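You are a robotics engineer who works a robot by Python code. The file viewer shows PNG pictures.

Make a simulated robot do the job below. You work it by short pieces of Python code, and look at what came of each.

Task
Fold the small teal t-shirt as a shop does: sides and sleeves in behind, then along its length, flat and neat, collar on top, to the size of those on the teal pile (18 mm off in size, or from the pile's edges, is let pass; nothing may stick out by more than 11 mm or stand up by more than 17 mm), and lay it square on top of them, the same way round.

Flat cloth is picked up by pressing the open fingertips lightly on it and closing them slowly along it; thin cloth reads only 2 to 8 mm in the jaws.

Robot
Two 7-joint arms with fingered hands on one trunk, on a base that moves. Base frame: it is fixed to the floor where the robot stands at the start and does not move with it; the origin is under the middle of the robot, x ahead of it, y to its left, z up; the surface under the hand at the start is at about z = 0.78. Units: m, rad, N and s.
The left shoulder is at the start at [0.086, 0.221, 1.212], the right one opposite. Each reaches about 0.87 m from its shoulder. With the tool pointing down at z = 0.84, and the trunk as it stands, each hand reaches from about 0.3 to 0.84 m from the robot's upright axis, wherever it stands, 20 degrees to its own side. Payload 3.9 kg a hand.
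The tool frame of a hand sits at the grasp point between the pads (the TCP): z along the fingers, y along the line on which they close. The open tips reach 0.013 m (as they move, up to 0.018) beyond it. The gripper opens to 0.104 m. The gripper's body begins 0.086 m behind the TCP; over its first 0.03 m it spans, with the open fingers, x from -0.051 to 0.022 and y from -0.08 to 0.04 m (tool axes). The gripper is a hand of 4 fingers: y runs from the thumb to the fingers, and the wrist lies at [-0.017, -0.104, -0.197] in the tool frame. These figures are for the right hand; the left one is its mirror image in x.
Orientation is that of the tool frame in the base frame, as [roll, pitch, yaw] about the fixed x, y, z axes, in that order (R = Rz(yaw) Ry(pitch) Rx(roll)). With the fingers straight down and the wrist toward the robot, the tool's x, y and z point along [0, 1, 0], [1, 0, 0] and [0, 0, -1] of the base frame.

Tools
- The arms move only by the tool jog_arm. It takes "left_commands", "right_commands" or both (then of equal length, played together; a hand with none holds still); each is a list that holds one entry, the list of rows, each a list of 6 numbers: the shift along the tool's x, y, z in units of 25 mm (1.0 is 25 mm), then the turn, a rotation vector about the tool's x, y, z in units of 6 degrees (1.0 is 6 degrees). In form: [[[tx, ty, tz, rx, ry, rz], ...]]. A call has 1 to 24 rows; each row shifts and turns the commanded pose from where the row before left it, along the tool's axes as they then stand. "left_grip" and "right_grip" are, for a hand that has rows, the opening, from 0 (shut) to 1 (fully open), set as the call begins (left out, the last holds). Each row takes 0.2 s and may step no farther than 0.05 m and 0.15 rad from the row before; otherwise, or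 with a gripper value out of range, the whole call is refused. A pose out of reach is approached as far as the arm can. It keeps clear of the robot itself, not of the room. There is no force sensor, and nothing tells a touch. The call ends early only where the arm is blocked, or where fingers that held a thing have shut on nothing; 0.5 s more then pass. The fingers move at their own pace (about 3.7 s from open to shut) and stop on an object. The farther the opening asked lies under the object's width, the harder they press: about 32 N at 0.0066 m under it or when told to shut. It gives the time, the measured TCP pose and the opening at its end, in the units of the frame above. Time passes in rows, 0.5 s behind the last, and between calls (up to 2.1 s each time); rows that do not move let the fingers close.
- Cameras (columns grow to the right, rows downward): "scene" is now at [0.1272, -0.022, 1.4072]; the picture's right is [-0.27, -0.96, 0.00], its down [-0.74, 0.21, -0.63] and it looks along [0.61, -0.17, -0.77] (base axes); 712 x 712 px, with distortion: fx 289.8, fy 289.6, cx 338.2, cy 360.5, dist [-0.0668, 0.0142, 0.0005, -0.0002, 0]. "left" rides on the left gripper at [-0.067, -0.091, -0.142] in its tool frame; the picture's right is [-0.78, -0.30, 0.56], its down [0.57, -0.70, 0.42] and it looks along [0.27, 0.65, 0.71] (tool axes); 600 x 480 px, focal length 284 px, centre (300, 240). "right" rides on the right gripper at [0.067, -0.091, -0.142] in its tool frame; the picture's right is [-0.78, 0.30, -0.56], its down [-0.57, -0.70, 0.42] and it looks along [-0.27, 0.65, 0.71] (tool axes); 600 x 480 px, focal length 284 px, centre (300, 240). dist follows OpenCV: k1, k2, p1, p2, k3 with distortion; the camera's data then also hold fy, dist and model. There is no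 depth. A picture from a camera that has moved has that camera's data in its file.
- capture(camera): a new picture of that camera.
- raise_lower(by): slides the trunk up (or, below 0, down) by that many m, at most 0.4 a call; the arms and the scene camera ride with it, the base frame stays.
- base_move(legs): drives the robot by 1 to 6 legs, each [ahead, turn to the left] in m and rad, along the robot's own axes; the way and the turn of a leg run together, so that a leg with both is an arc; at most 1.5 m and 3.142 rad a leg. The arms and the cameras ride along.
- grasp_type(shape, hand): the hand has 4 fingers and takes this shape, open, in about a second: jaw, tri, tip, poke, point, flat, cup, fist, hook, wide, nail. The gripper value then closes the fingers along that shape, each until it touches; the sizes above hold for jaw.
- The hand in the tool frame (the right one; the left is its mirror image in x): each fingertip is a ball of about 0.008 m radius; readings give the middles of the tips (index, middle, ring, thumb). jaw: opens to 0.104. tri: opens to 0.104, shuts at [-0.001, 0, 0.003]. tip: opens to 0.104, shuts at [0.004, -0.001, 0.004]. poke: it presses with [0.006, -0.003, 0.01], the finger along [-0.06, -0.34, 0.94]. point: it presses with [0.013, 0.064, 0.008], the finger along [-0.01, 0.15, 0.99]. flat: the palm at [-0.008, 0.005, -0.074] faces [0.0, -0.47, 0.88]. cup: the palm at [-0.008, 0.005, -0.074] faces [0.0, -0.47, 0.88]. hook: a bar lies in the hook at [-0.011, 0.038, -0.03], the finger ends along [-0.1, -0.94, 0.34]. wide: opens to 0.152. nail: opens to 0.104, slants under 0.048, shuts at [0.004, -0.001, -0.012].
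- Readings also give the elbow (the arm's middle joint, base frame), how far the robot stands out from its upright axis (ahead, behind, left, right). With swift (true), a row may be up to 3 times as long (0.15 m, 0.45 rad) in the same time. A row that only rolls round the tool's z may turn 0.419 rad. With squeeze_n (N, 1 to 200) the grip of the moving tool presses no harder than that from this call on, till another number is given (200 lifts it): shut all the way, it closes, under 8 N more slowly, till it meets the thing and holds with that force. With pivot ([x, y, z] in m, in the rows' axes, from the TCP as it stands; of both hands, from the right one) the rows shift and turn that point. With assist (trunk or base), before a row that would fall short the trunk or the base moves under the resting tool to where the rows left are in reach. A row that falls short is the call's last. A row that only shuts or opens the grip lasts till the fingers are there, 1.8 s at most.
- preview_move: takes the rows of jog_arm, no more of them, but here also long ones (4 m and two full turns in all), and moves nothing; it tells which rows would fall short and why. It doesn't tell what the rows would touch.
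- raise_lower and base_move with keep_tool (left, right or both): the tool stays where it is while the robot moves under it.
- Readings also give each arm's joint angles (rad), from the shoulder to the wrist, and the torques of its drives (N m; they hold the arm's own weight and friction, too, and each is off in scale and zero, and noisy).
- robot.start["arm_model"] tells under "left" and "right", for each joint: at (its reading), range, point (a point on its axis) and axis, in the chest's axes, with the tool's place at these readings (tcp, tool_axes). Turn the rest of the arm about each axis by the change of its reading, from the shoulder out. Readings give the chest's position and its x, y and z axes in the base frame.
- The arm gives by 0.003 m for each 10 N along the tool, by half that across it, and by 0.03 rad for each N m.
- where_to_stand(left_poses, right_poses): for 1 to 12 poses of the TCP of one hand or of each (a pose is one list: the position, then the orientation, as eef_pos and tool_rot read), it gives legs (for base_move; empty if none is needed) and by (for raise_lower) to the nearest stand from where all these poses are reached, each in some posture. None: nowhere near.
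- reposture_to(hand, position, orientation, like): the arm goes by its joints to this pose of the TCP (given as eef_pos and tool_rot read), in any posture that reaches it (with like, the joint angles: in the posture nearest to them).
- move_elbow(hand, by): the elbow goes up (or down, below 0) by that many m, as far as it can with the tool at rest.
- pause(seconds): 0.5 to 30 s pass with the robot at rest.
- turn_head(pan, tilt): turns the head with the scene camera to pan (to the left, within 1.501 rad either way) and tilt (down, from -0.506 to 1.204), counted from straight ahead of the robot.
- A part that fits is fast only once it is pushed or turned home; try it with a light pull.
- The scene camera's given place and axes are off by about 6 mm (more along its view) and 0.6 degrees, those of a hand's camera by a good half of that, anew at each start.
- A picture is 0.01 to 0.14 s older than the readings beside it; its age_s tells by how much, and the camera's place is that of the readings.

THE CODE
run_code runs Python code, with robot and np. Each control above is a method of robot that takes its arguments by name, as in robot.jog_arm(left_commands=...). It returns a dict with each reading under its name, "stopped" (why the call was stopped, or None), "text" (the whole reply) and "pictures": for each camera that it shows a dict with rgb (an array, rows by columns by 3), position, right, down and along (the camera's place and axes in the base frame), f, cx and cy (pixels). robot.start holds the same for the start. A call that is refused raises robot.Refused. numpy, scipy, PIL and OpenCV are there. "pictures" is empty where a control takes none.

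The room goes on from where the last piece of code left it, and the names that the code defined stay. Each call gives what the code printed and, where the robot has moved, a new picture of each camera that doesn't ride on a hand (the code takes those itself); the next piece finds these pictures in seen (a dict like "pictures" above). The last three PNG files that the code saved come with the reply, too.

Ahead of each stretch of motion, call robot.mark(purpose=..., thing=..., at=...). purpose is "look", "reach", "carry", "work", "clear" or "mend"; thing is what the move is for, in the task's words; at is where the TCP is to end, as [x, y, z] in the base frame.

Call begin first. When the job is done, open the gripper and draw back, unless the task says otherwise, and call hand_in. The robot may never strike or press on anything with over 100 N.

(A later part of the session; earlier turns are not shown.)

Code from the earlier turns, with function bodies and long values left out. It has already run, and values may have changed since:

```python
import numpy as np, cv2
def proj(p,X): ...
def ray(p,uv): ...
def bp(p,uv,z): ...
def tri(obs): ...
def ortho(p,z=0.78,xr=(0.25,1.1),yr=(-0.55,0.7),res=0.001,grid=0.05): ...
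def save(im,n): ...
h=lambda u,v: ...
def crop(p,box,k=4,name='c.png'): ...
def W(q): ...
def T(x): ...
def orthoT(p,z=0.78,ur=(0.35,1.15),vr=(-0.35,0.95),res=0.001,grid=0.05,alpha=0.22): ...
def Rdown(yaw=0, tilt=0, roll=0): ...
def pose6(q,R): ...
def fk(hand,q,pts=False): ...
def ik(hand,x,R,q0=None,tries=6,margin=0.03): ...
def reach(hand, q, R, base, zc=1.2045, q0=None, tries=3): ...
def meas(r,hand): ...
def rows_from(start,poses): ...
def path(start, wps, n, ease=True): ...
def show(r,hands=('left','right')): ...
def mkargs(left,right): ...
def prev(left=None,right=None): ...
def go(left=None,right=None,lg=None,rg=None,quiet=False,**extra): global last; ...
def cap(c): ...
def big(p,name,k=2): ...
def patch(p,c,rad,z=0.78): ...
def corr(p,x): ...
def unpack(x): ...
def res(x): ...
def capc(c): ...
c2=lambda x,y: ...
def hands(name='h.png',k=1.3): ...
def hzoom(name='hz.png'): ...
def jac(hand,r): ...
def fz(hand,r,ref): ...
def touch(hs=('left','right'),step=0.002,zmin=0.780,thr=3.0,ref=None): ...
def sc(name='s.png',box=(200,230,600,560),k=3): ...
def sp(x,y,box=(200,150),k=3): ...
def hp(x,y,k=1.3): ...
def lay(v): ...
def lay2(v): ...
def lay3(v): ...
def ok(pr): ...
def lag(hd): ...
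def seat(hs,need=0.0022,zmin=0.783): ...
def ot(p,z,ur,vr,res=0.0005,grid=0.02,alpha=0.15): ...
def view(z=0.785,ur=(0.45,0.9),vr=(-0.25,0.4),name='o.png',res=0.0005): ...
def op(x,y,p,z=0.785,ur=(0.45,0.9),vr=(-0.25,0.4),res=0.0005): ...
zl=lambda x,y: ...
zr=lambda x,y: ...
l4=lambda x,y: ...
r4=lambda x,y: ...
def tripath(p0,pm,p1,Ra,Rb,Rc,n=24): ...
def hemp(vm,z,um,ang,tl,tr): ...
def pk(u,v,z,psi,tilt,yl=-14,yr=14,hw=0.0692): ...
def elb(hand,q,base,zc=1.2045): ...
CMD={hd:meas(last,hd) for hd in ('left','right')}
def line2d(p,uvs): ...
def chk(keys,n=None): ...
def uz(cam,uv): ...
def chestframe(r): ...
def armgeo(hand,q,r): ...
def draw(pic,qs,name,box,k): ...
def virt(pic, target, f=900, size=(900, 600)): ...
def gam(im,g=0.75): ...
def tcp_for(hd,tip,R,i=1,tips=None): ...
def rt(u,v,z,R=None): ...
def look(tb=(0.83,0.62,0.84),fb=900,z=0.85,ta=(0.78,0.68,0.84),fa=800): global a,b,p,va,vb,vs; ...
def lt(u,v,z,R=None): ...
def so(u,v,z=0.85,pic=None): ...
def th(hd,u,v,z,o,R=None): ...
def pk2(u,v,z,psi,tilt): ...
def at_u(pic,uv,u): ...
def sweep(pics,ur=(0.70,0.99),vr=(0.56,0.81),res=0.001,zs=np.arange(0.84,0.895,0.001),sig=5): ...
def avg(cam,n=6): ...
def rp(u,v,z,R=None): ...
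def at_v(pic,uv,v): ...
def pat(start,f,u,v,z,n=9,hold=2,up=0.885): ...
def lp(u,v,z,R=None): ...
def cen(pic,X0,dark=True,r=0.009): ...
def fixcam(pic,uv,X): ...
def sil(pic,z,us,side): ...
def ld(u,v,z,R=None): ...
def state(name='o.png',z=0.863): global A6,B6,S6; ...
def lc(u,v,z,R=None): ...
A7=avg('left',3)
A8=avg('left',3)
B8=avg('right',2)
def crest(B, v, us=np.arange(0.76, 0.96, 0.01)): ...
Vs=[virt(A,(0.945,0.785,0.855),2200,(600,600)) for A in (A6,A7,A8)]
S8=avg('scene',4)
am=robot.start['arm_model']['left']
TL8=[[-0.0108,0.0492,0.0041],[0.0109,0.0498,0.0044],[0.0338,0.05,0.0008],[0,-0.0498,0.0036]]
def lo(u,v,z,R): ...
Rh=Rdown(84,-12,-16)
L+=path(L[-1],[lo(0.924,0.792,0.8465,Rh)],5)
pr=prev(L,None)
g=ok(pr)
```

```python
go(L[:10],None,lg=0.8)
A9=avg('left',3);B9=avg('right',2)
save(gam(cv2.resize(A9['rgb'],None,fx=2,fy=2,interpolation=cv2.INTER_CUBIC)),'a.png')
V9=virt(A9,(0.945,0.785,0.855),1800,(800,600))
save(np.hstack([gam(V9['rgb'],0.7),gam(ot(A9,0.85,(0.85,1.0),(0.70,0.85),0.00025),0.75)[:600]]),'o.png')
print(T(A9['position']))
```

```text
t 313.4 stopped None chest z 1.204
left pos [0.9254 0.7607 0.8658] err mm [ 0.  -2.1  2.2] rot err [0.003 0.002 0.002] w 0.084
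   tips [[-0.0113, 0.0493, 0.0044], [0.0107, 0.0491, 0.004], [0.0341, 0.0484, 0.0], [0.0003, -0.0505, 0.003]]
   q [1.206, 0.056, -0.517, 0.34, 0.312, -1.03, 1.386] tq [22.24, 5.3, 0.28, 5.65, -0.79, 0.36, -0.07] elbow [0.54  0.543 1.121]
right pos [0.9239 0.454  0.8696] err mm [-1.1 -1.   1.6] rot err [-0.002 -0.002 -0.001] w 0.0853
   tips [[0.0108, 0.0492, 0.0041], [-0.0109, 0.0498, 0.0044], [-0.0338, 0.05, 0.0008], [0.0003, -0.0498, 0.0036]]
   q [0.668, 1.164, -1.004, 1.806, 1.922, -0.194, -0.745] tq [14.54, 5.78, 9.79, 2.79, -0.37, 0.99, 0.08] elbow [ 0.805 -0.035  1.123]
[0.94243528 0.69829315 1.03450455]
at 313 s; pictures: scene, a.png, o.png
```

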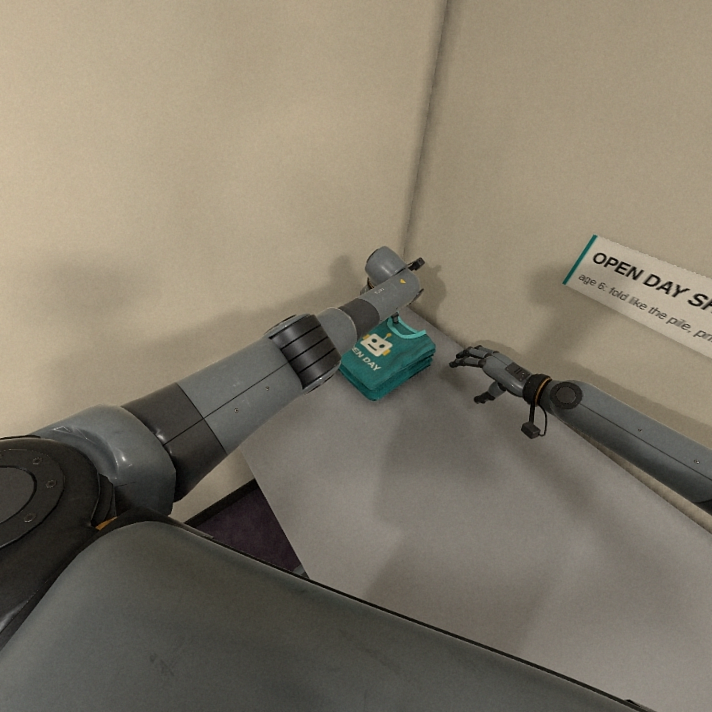

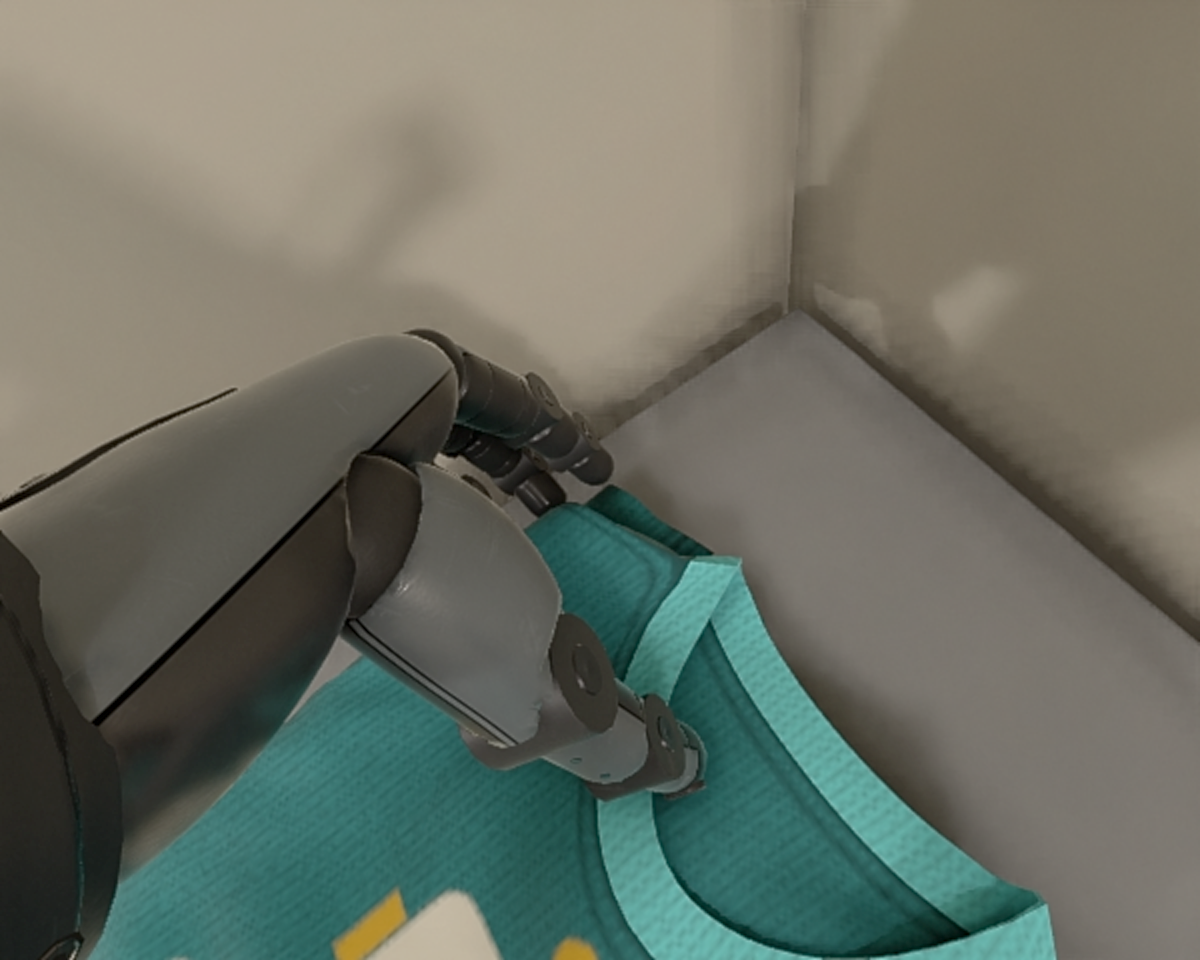

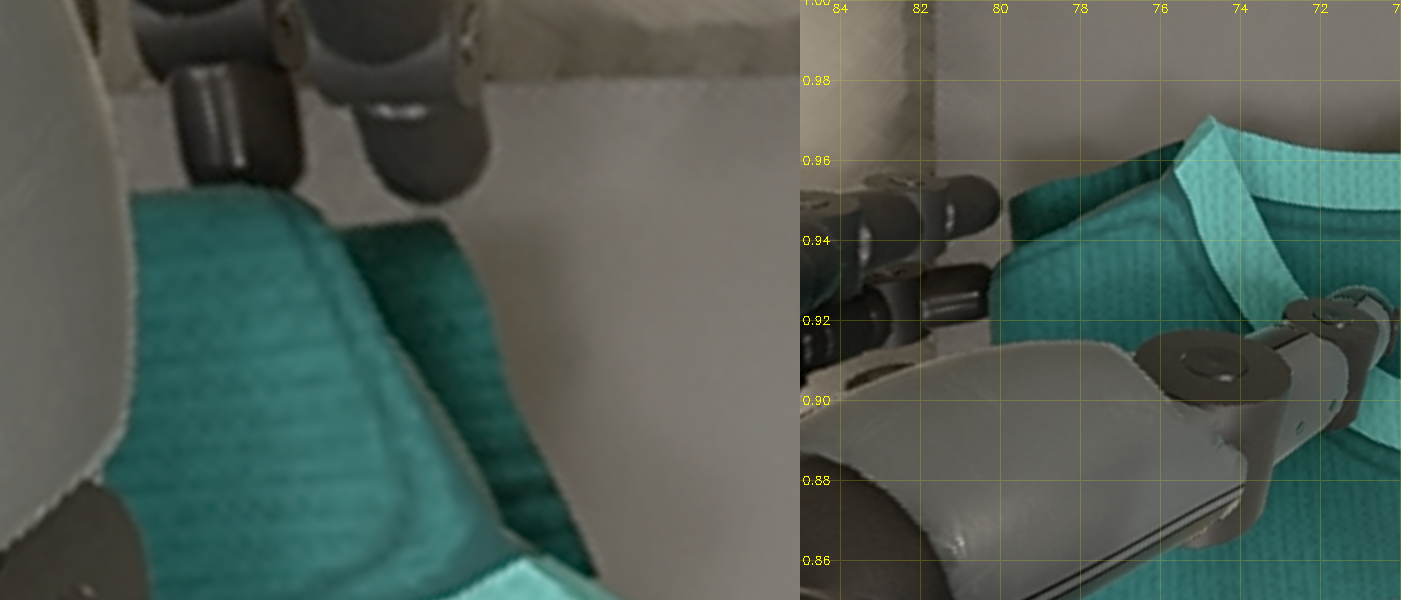

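```python
L=path(CMD['left'],[lo(0.921,0.806,0.846,Rh),lo(0.921,0.793,0.8465,Rh)],6)
pr=prev(L,None); g=ok(pr)
if g: go(L,None)
A10=avg('left',3);B10=avg('right',2)
V10=virt(A10,(0.945,0.785,0.855),1800,(800,600))
save(np.hstack([gam(V10['rgb'],0.7),gam(ot(A9,0.85,(0.85,1.0),(0.70,0.83),0.00025),0.75)[:600],gam(ot(A10,0.85,(0.85,1.0),(0.70,0.83),0.00025),0.75)[:600]]),'o.png')
save(np.vstack([gam(virt(B8,(0.86,0.70,0.855),1700,(1400,500))['rgb']),gam(virt(B10,(0.86,0.70,0.855),1700,(1400,500))['rgb'])]),'h.png')
print(np.array(crest(B10,0.775)))
```

```text
every row is in reach
left fingertips at the last pose, as now bent (base frame): [[1.166, 0.385, 0.855], [1.147, 0.394, 0.849], [1.127, 0.406, 0.847], [1.106, 0.307, 0.873]]
t 315.0 stopped None chest z 1.204
left pos [0.9215 0.7437 0.8653] err mm [-0.9 -1.1  1.7] rot err [0.003 0.002 0.002] w 0.0842
   tips [[-0.0113, 0.0493, 0.0044], [0.0107, 0.0491, 0.004], [0.0341, 0.0484, 0.0], [0.0003, -0.0505, 0.003]]
   q [1.079, 0.08, -0.48, 0.585, 0.216, -1.148, 1.429] tq [22.5, 3.89, 1.08, 6.1, -0.73, 0.53, -0.06] elbow [0.521 0.552 1.088]
right pos [0.9237 0.4541 0.8696] err mm [-1.3 -0.9  1.6] rot err [-0.002 -0.002 -0.001] w 0.0853
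   tips [[0.0108, 0.0492, 0.0041], [-0.0109, 0.0498, 0.0044], [-0.0338, 0.05, 0.0008], [0.0003, -0.0498, 0.0036]]
   q [0.668, 1.164, -1.004, 1.806, 1.922, -0.194, -0.745] tq [15.03, 6.14, 9.61, 2.94, -0.38, 1.05, 0.1] elbow [ 0.805 -0.035  1.123]
[0.8728 0.8743 0.8745 0.8743 0.8738 0.8738 0.8748 0.874  0.8733 0.8738
 0.8753 0.8755 0.875  0.8775 0.8798 0.8823 0.8768 0.8525 0.8558 0.8768]
at 315 s; pictures: scene, o.png, h.png
```

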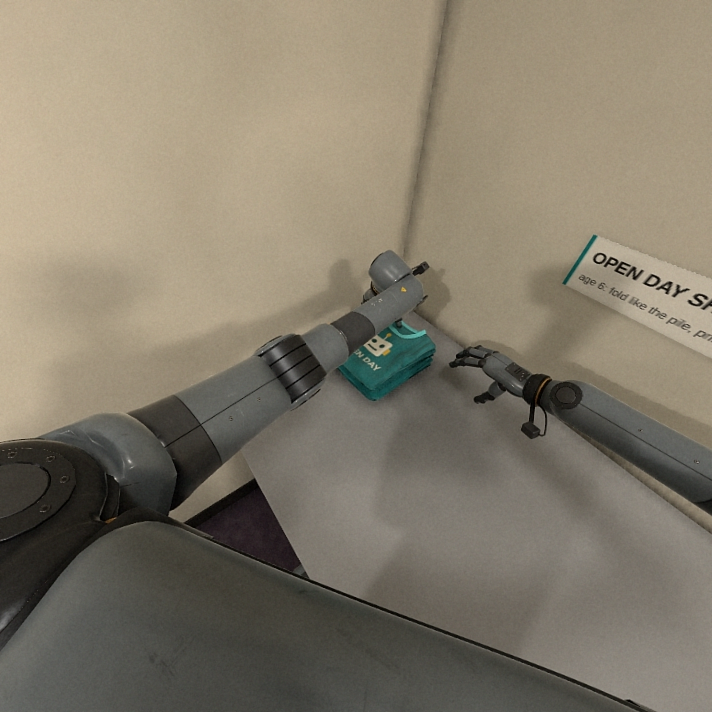

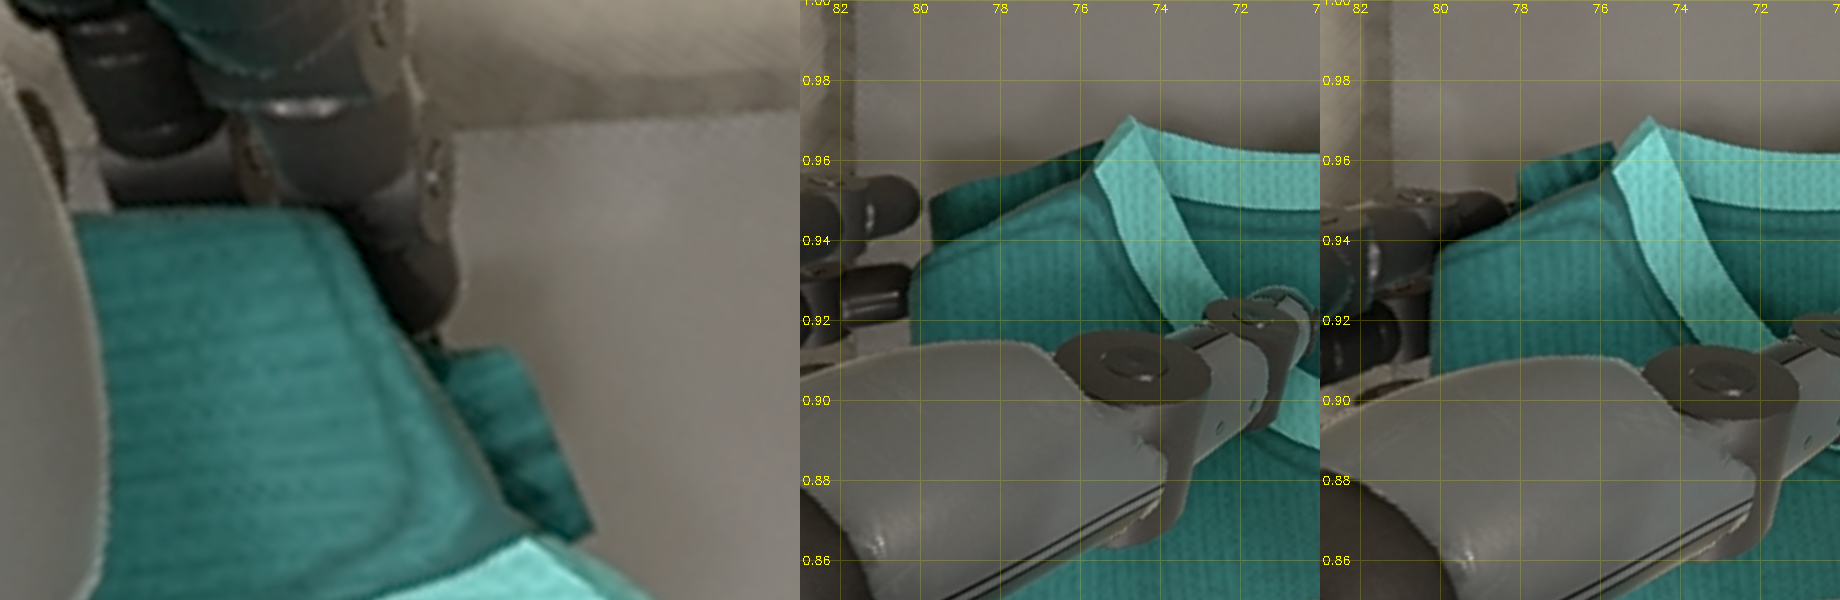

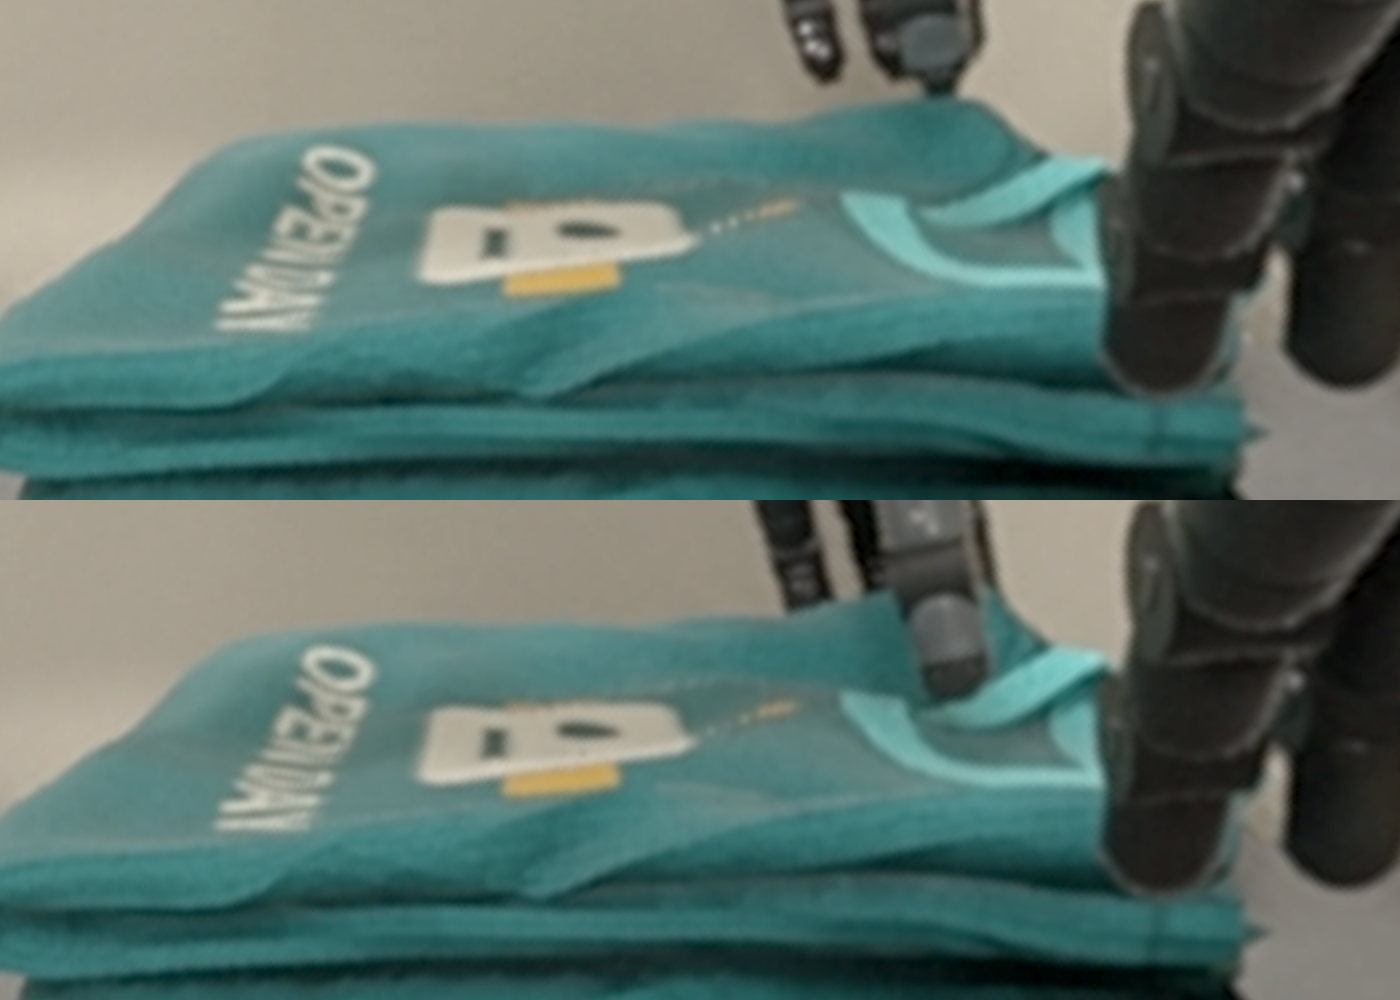

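```python
robot.mark(purpose='reach',thing='small teal t-shirt',at=list(W(lo(0.918,0.800,0.892,Rh)[0])))
L=path(CMD['left'],[lo(0.921,0.808,0.848,Rh),lo(0.920,0.812,0.868,Rh),lo(0.918,0.803,0.892,Rh)],8)
pr=prev(L,None); g=ok(pr)
if g: go(L,None)
A11=avg('left',3);B11=avg('right',2)
V11=virt(A11,(0.945,0.785,0.855),1800,(800,600))
save(np.hstack([gam(V11['rgb'],0.7),gam(ot(A9,0.85,(0.85,1.0),(0.70,0.83),0.00025),0.75)[:600],gam(ot(A11,0.85,(0.85,1.0),(0.70,0.83),0.00025),0.75)[:600]]),'o.png')
save(np.vstack([gam(virt(B8,(0.86,0.70,0.855),1700,(1400,500))['rgb']),gam(virt(B11,(0.86,0.70,0.855),1700,(1400,500))['rgb'])]),'h.png')
print(np.array(crest(B11,0.775)), T(A11['position']))
```

```text
every row is in reach
left fingertips at the last pose, as now bent (base frame): [[1.167, 0.395, 0.901], [1.148, 0.405, 0.895], [1.128, 0.416, 0.892], [1.107, 0.317, 0.918]]
t 317.1 stopped None chest z 1.2038
left pos [0.919  0.753  0.9109] err mm [-0.4 -1.8  1.8] rot err [0.003 0.002 0.004] w 0.0842
   tips [[-0.0113, 0.0493, 0.0044], [0.0107, 0.0491, 0.004], [0.0341, 0.0484, 0.0], [0.0003, -0.0505, 0.003]]
   q [1.089, 0.143, -0.48, 0.714, 0.262, -1.265, 1.408] tq [21.87, 5.47, 2.55, 6.29, -0.93, 0.4, -0.15] elbow [0.516 0.568 1.094]
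right pos [0.9237 0.4541 0.8695] err mm [-1.3 -0.9  1.5] rot err [-0.002 -0.002 -0.001] w 0.0853
   tips [[0.0108, 0.0492, 0.0041], [-0.0109, 0.0498, 0.0044], [-0.0338, 0.05, 0.0008], [0.0003, -0.0498, 0.0036]]
   q [0.668, 1.164, -1.004, 1.806, 1.922, -0.194, -0.745] tq [15.52, 6.54, 9.41, 2.98, -0.41, 1.07, 0.1] elbow [ 0.805 -0.035  1.123]
[0.8723 0.8738 0.874  0.874  0.873  0.8733 0.874  0.8735 0.8725 0.8725
 0.8743 0.8745 0.8738 0.8753 0.878  0.8798 0.8808 0.8823 0.8813 0.8743] [0.93596094 0.69076819 1.07970487]
at 317 s; pictures: scene, o.png, h.png
```

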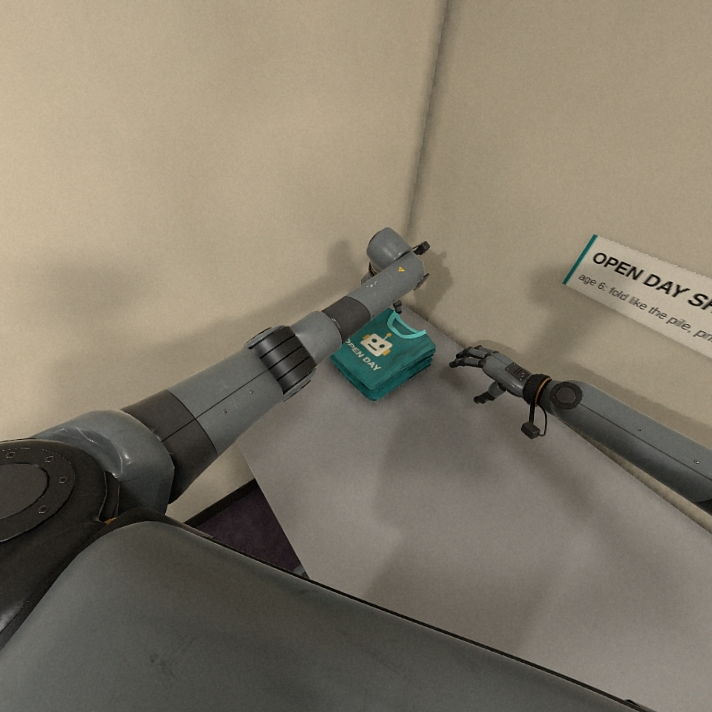

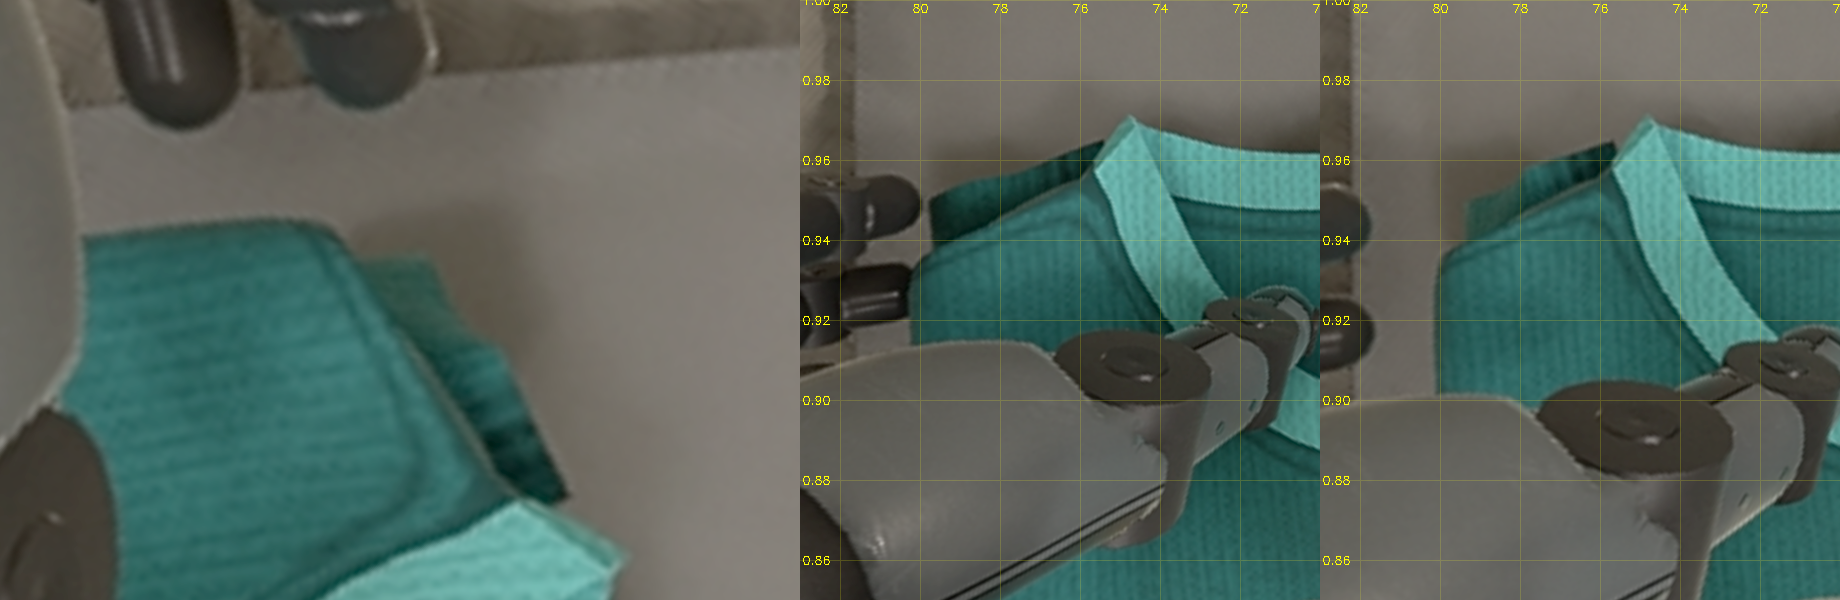

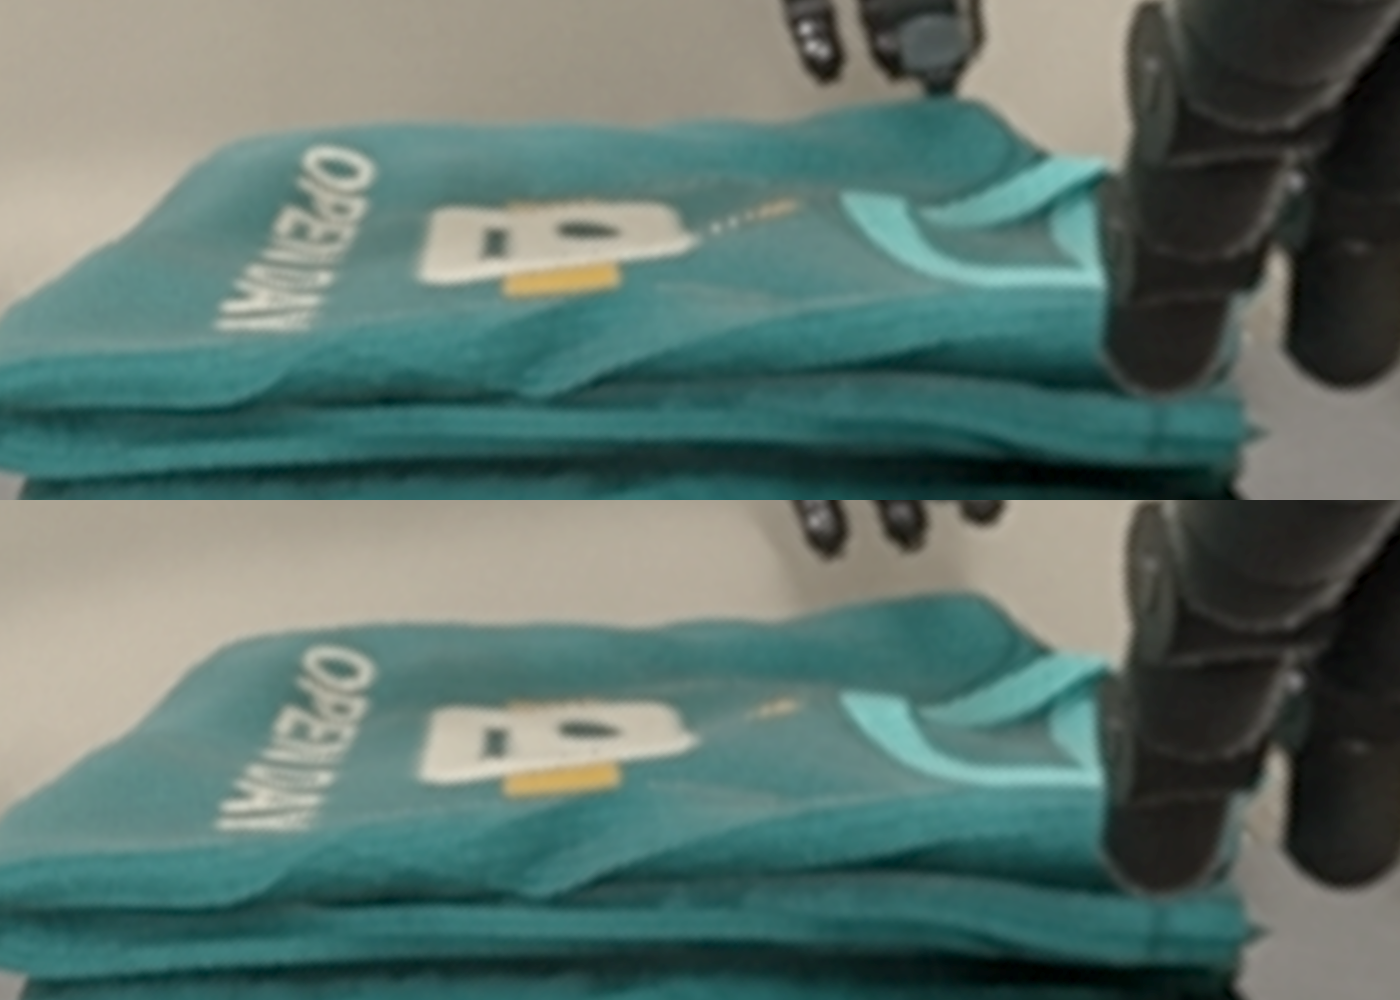

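```python
Rh2=Rdown(84,-12,-12)
robot.mark(purpose='work',thing='small teal t-shirt',at=list(W(lo(0.919,0.772,0.8595,Rh2)[0])))
L=path(CMD['left'],[lo(0.919,0.791,0.884,Rh2),lo(0.919,0.783,0.870,Rh2),lo(0.919,0.772,0.8595,Rh2)],8)
pr=prev(L,None); g=ok(pr)
if g: go(L,None)
A12=avg('left',3);B12=avg('right',2)
V12=virt(A12,(0.945,0.785,0.855),1800,(800,600))
save(np.hstack([gam(V12['rgb'],0.7),gam(ot(A11,0.86,(0.85,1.0),(0.70,0.83),0.00025),0.75)[:600],gam(ot(A12,0.86,(0.85,1.0),(0.70,0.83),0.00025),0.75)[:600]]),'o.png')
save(np.vstack([gam(virt(B11,(0.86,0.70,0.855),1700,(1400,500))['rgb']),gam(virt(B12,(0.86,0.70,0.855),1700,(1400,500))['rgb'])]),'h.png')
print(np.array(crest(B12,0.775)), T(A12['position']))
```

```text
every row is in reach
left fingertips at the last pose, as now bent (base frame): [[1.157, 0.366, 0.867], [1.138, 0.376, 0.862], [1.117, 0.387, 0.861], [1.098, 0.287, 0.886]]
t 319.0 stopped None chest z 1.2039
left pos [0.9209 0.7224 0.8787] err mm [-0.7 -1.3  2.6] rot err [ 0.006 -0.001 -0.005] w 0.0842
   tips [[-0.0113, 0.0493, 0.0044], [0.0107, 0.0491, 0.004], [0.0341, 0.0484, 0.0], [0.0003, -0.0505, 0.003]]
   q [1.101, 0.07, -0.529, 0.621, 0.237, -1.258, 1.443] tq [21.55, 3.95, 1.14, 6.12, -0.82, 0.31, -0.05] elbow [0.526 0.548 1.093]
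right pos [0.9238 0.454  0.8692] err mm [-1.2 -1.   1.2] rot err [-0.002 -0.002 -0.001] w 0.0853
   tips [[0.0108, 0.0492, 0.0041], [-0.0109, 0.0498, 0.0044], [-0.0338, 0.05, 0.0008], [0.0003, -0.0498, 0.0036]]
   q [0.668, 1.162, -1.004, 1.806, 1.922, -0.194, -0.745] tq [14.78, 5.94, 9.81, 2.97, -0.38, 1.0, 0.08] elbow [ 0.805 -0.035  1.122]
[0.873  0.8743 0.8748 0.8748 0.8745 0.875  0.8758 0.8758 0.8753 0.874
 0.8733 0.8728 0.872  0.871  0.8703 0.8683 0.8713 0.8685 0.8633 0.8688] [0.94884555 0.65815836 1.04520899]
at 319 s; pictures: scene, o.png, h.png
```

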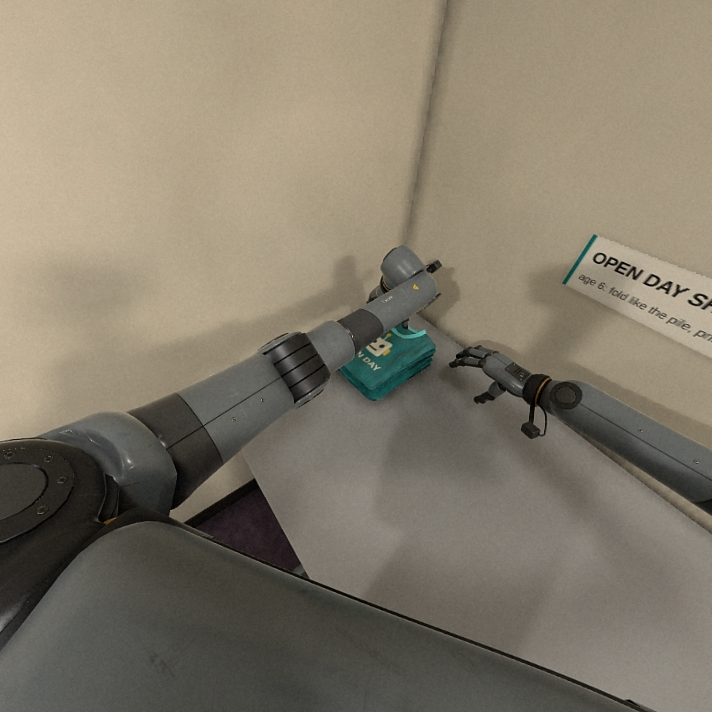

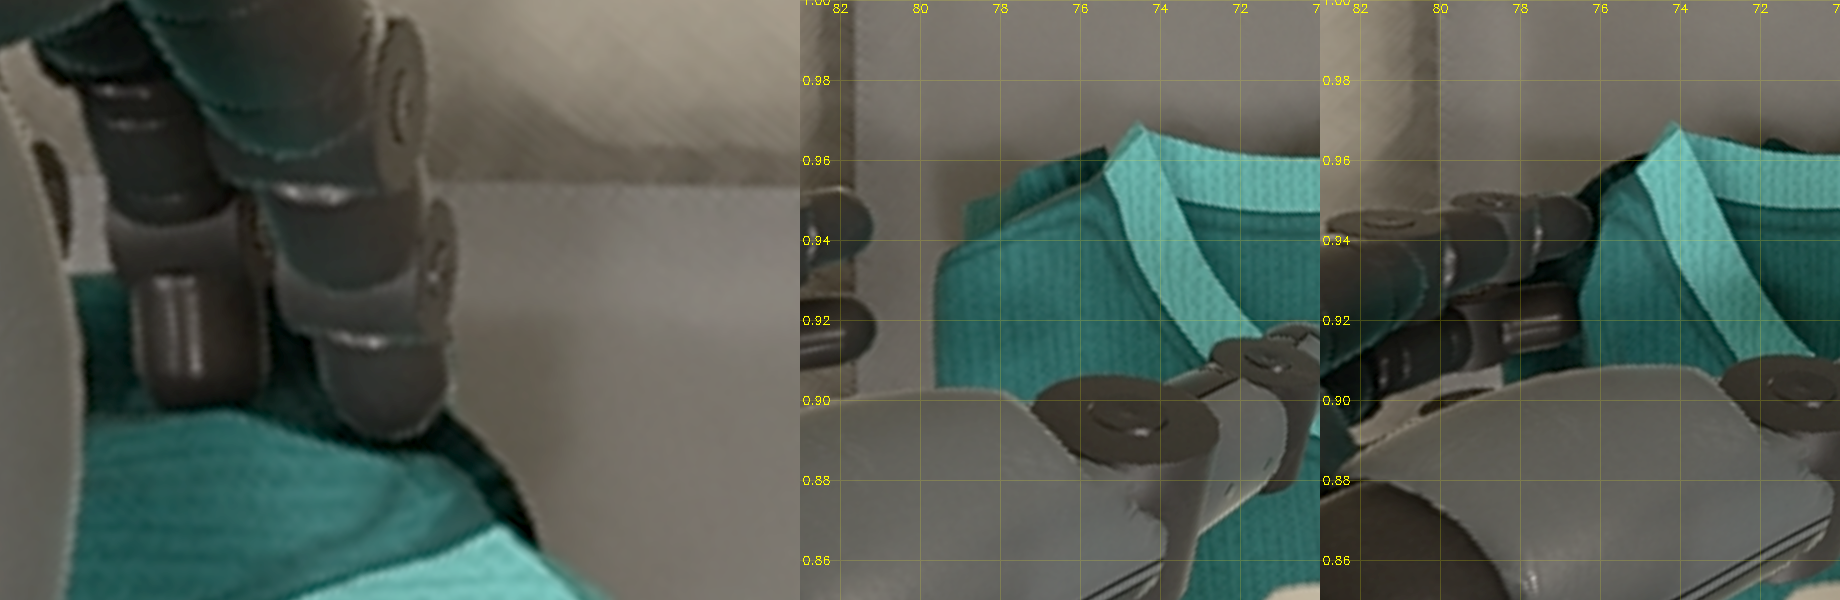

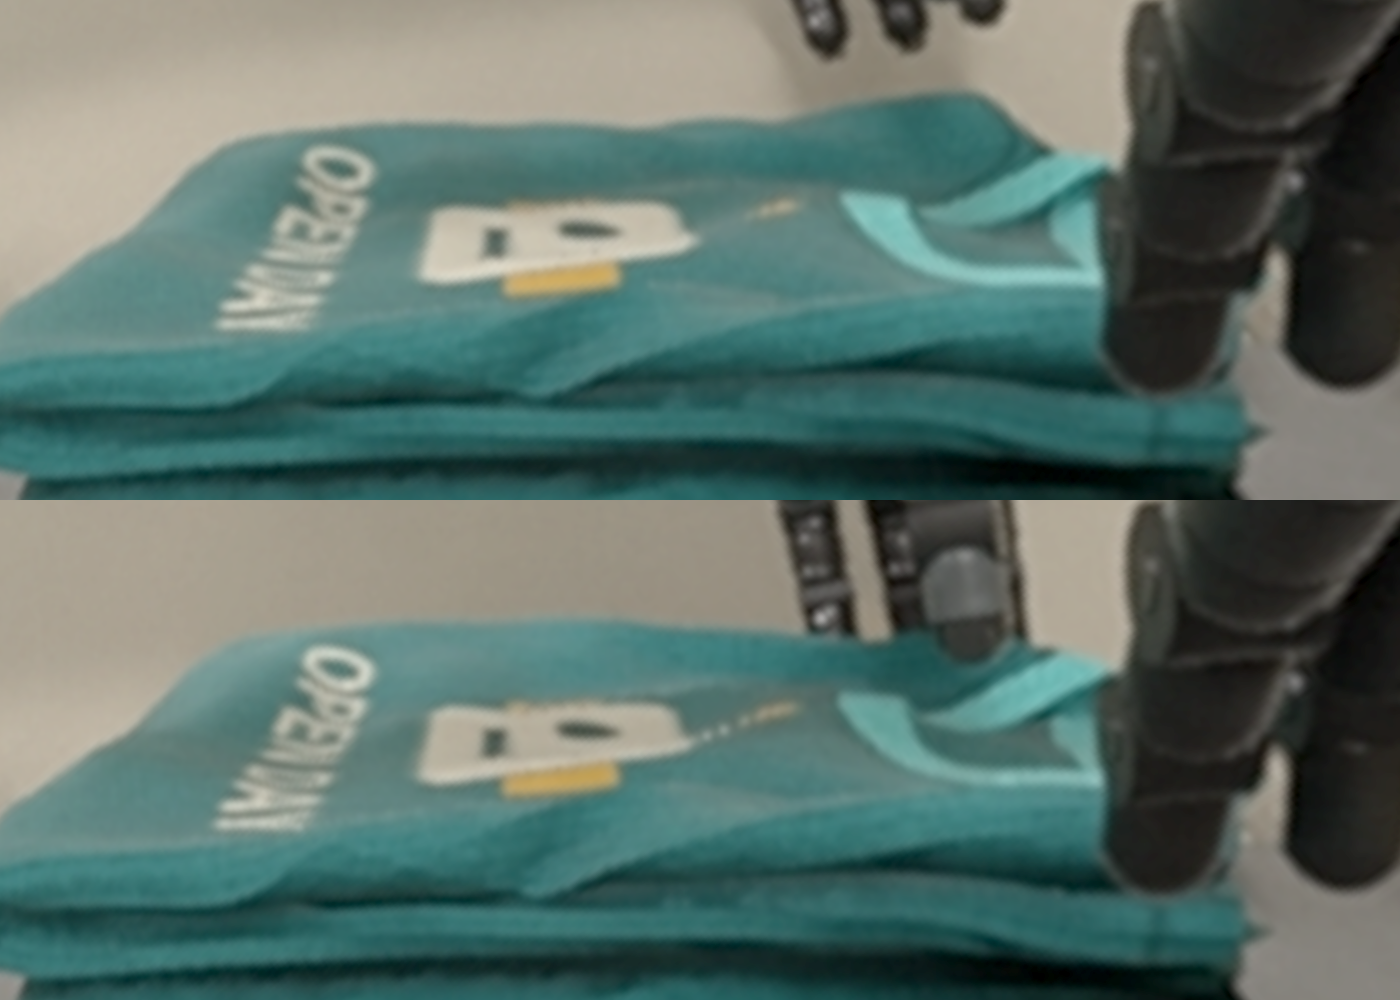

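```python
robot.mark(purpose='clear',thing='small teal t-shirt',at=list(W(lo(0.912,0.775,0.90,Rh2)[0])))
L=path(CMD['left'],[lo(0.919,0.771,0.875,Rh2),lo(0.912,0.775,0.90,Rh2)],6)
pr=prev(L,None); g=ok(pr)
if g: go(L,None)
A13=avg('left',3);B13=avg('right',2)
V13=virt(A13,(0.945,0.785,0.855),1800,(800,600))
save(np.hstack([gam(V13['rgb'],0.7),gam(ot(A11,0.86,(0.85,1.0),(0.70,0.83),0.00025),0.75)[:600],gam(ot(A13,0.86,(0.85,1.0),(0.70,0.83),0.00025),0.75)[:600]]),'o.png')
save(np.vstack([gam(virt(B11,(0.86,0.70,0.855),1700,(1400,500))['rgb']),gam(virt(B13,(0.86,0.70,0.855),1700,(1400,500))['rgb'])]),'h.png')
save(gam(cv2.resize(A13['rgb'],None,fx=2,fy=2,interpolation=cv2.INTER_CUBIC)),'a.png')
print(np.array(crest(B13,0.77)), T(A13['position']))
```

```text
every row is in reach
left fingertips at the last pose, as now bent (base frame): [[1.151, 0.371, 0.907], [1.132, 0.381, 0.903], [1.112, 0.393, 0.902], [1.093, 0.292, 0.926]]
t 320.7 stopped None chest z 1.2038
left pos [0.914  0.7251 0.9182] err mm [-0.6 -1.5  1.6] rot err [ 0.004 -0.001 -0.004] w 0.0842
   tips [[-0.0113, 0.0493, 0.0044], [0.0107, 0.0491, 0.004], [0.0341, 0.0484, 0.0], [0.0003, -0.0505, 0.003]]
   q [1.077, 0.113, -0.482, 0.785, 0.222, -1.388, 1.417] tq [21.42, 4.87, 2.24, 6.38, -0.92, 0.31, -0.05] elbow [0.517 0.56  1.089]
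right pos [0.9236 0.4542 0.8692] err mm [-1.4 -0.8  1.2] rot err [-0.002 -0.002 -0.001] w 0.0853
   tips [[0.0108, 0.0492, 0.0041], [-0.0109, 0.0498, 0.0044], [-0.0338, 0.05, 0.0008], [0.0003, -0.0498, 0.0036]]
   q [0.668, 1.162, -1.004, 1.806, 1.922, -0.194, -0.745] tq [15.16, 6.19, 9.37, 2.9, -0.4, 1.07, 0.11] elbow [ 0.805 -0.035  1.122]
[0.8733 0.8743 0.8748 0.8748 0.8745 0.8745 0.8755 0.8755 0.875  0.8743
 0.8753 0.8753 0.8758 0.8758 0.8753 0.8753 0.876  0.8765 0.8743 0.87  ] [0.94172094 0.66091819 1.08491038]
at 321 s; pictures: scene, o.png, h.png, a.png
```

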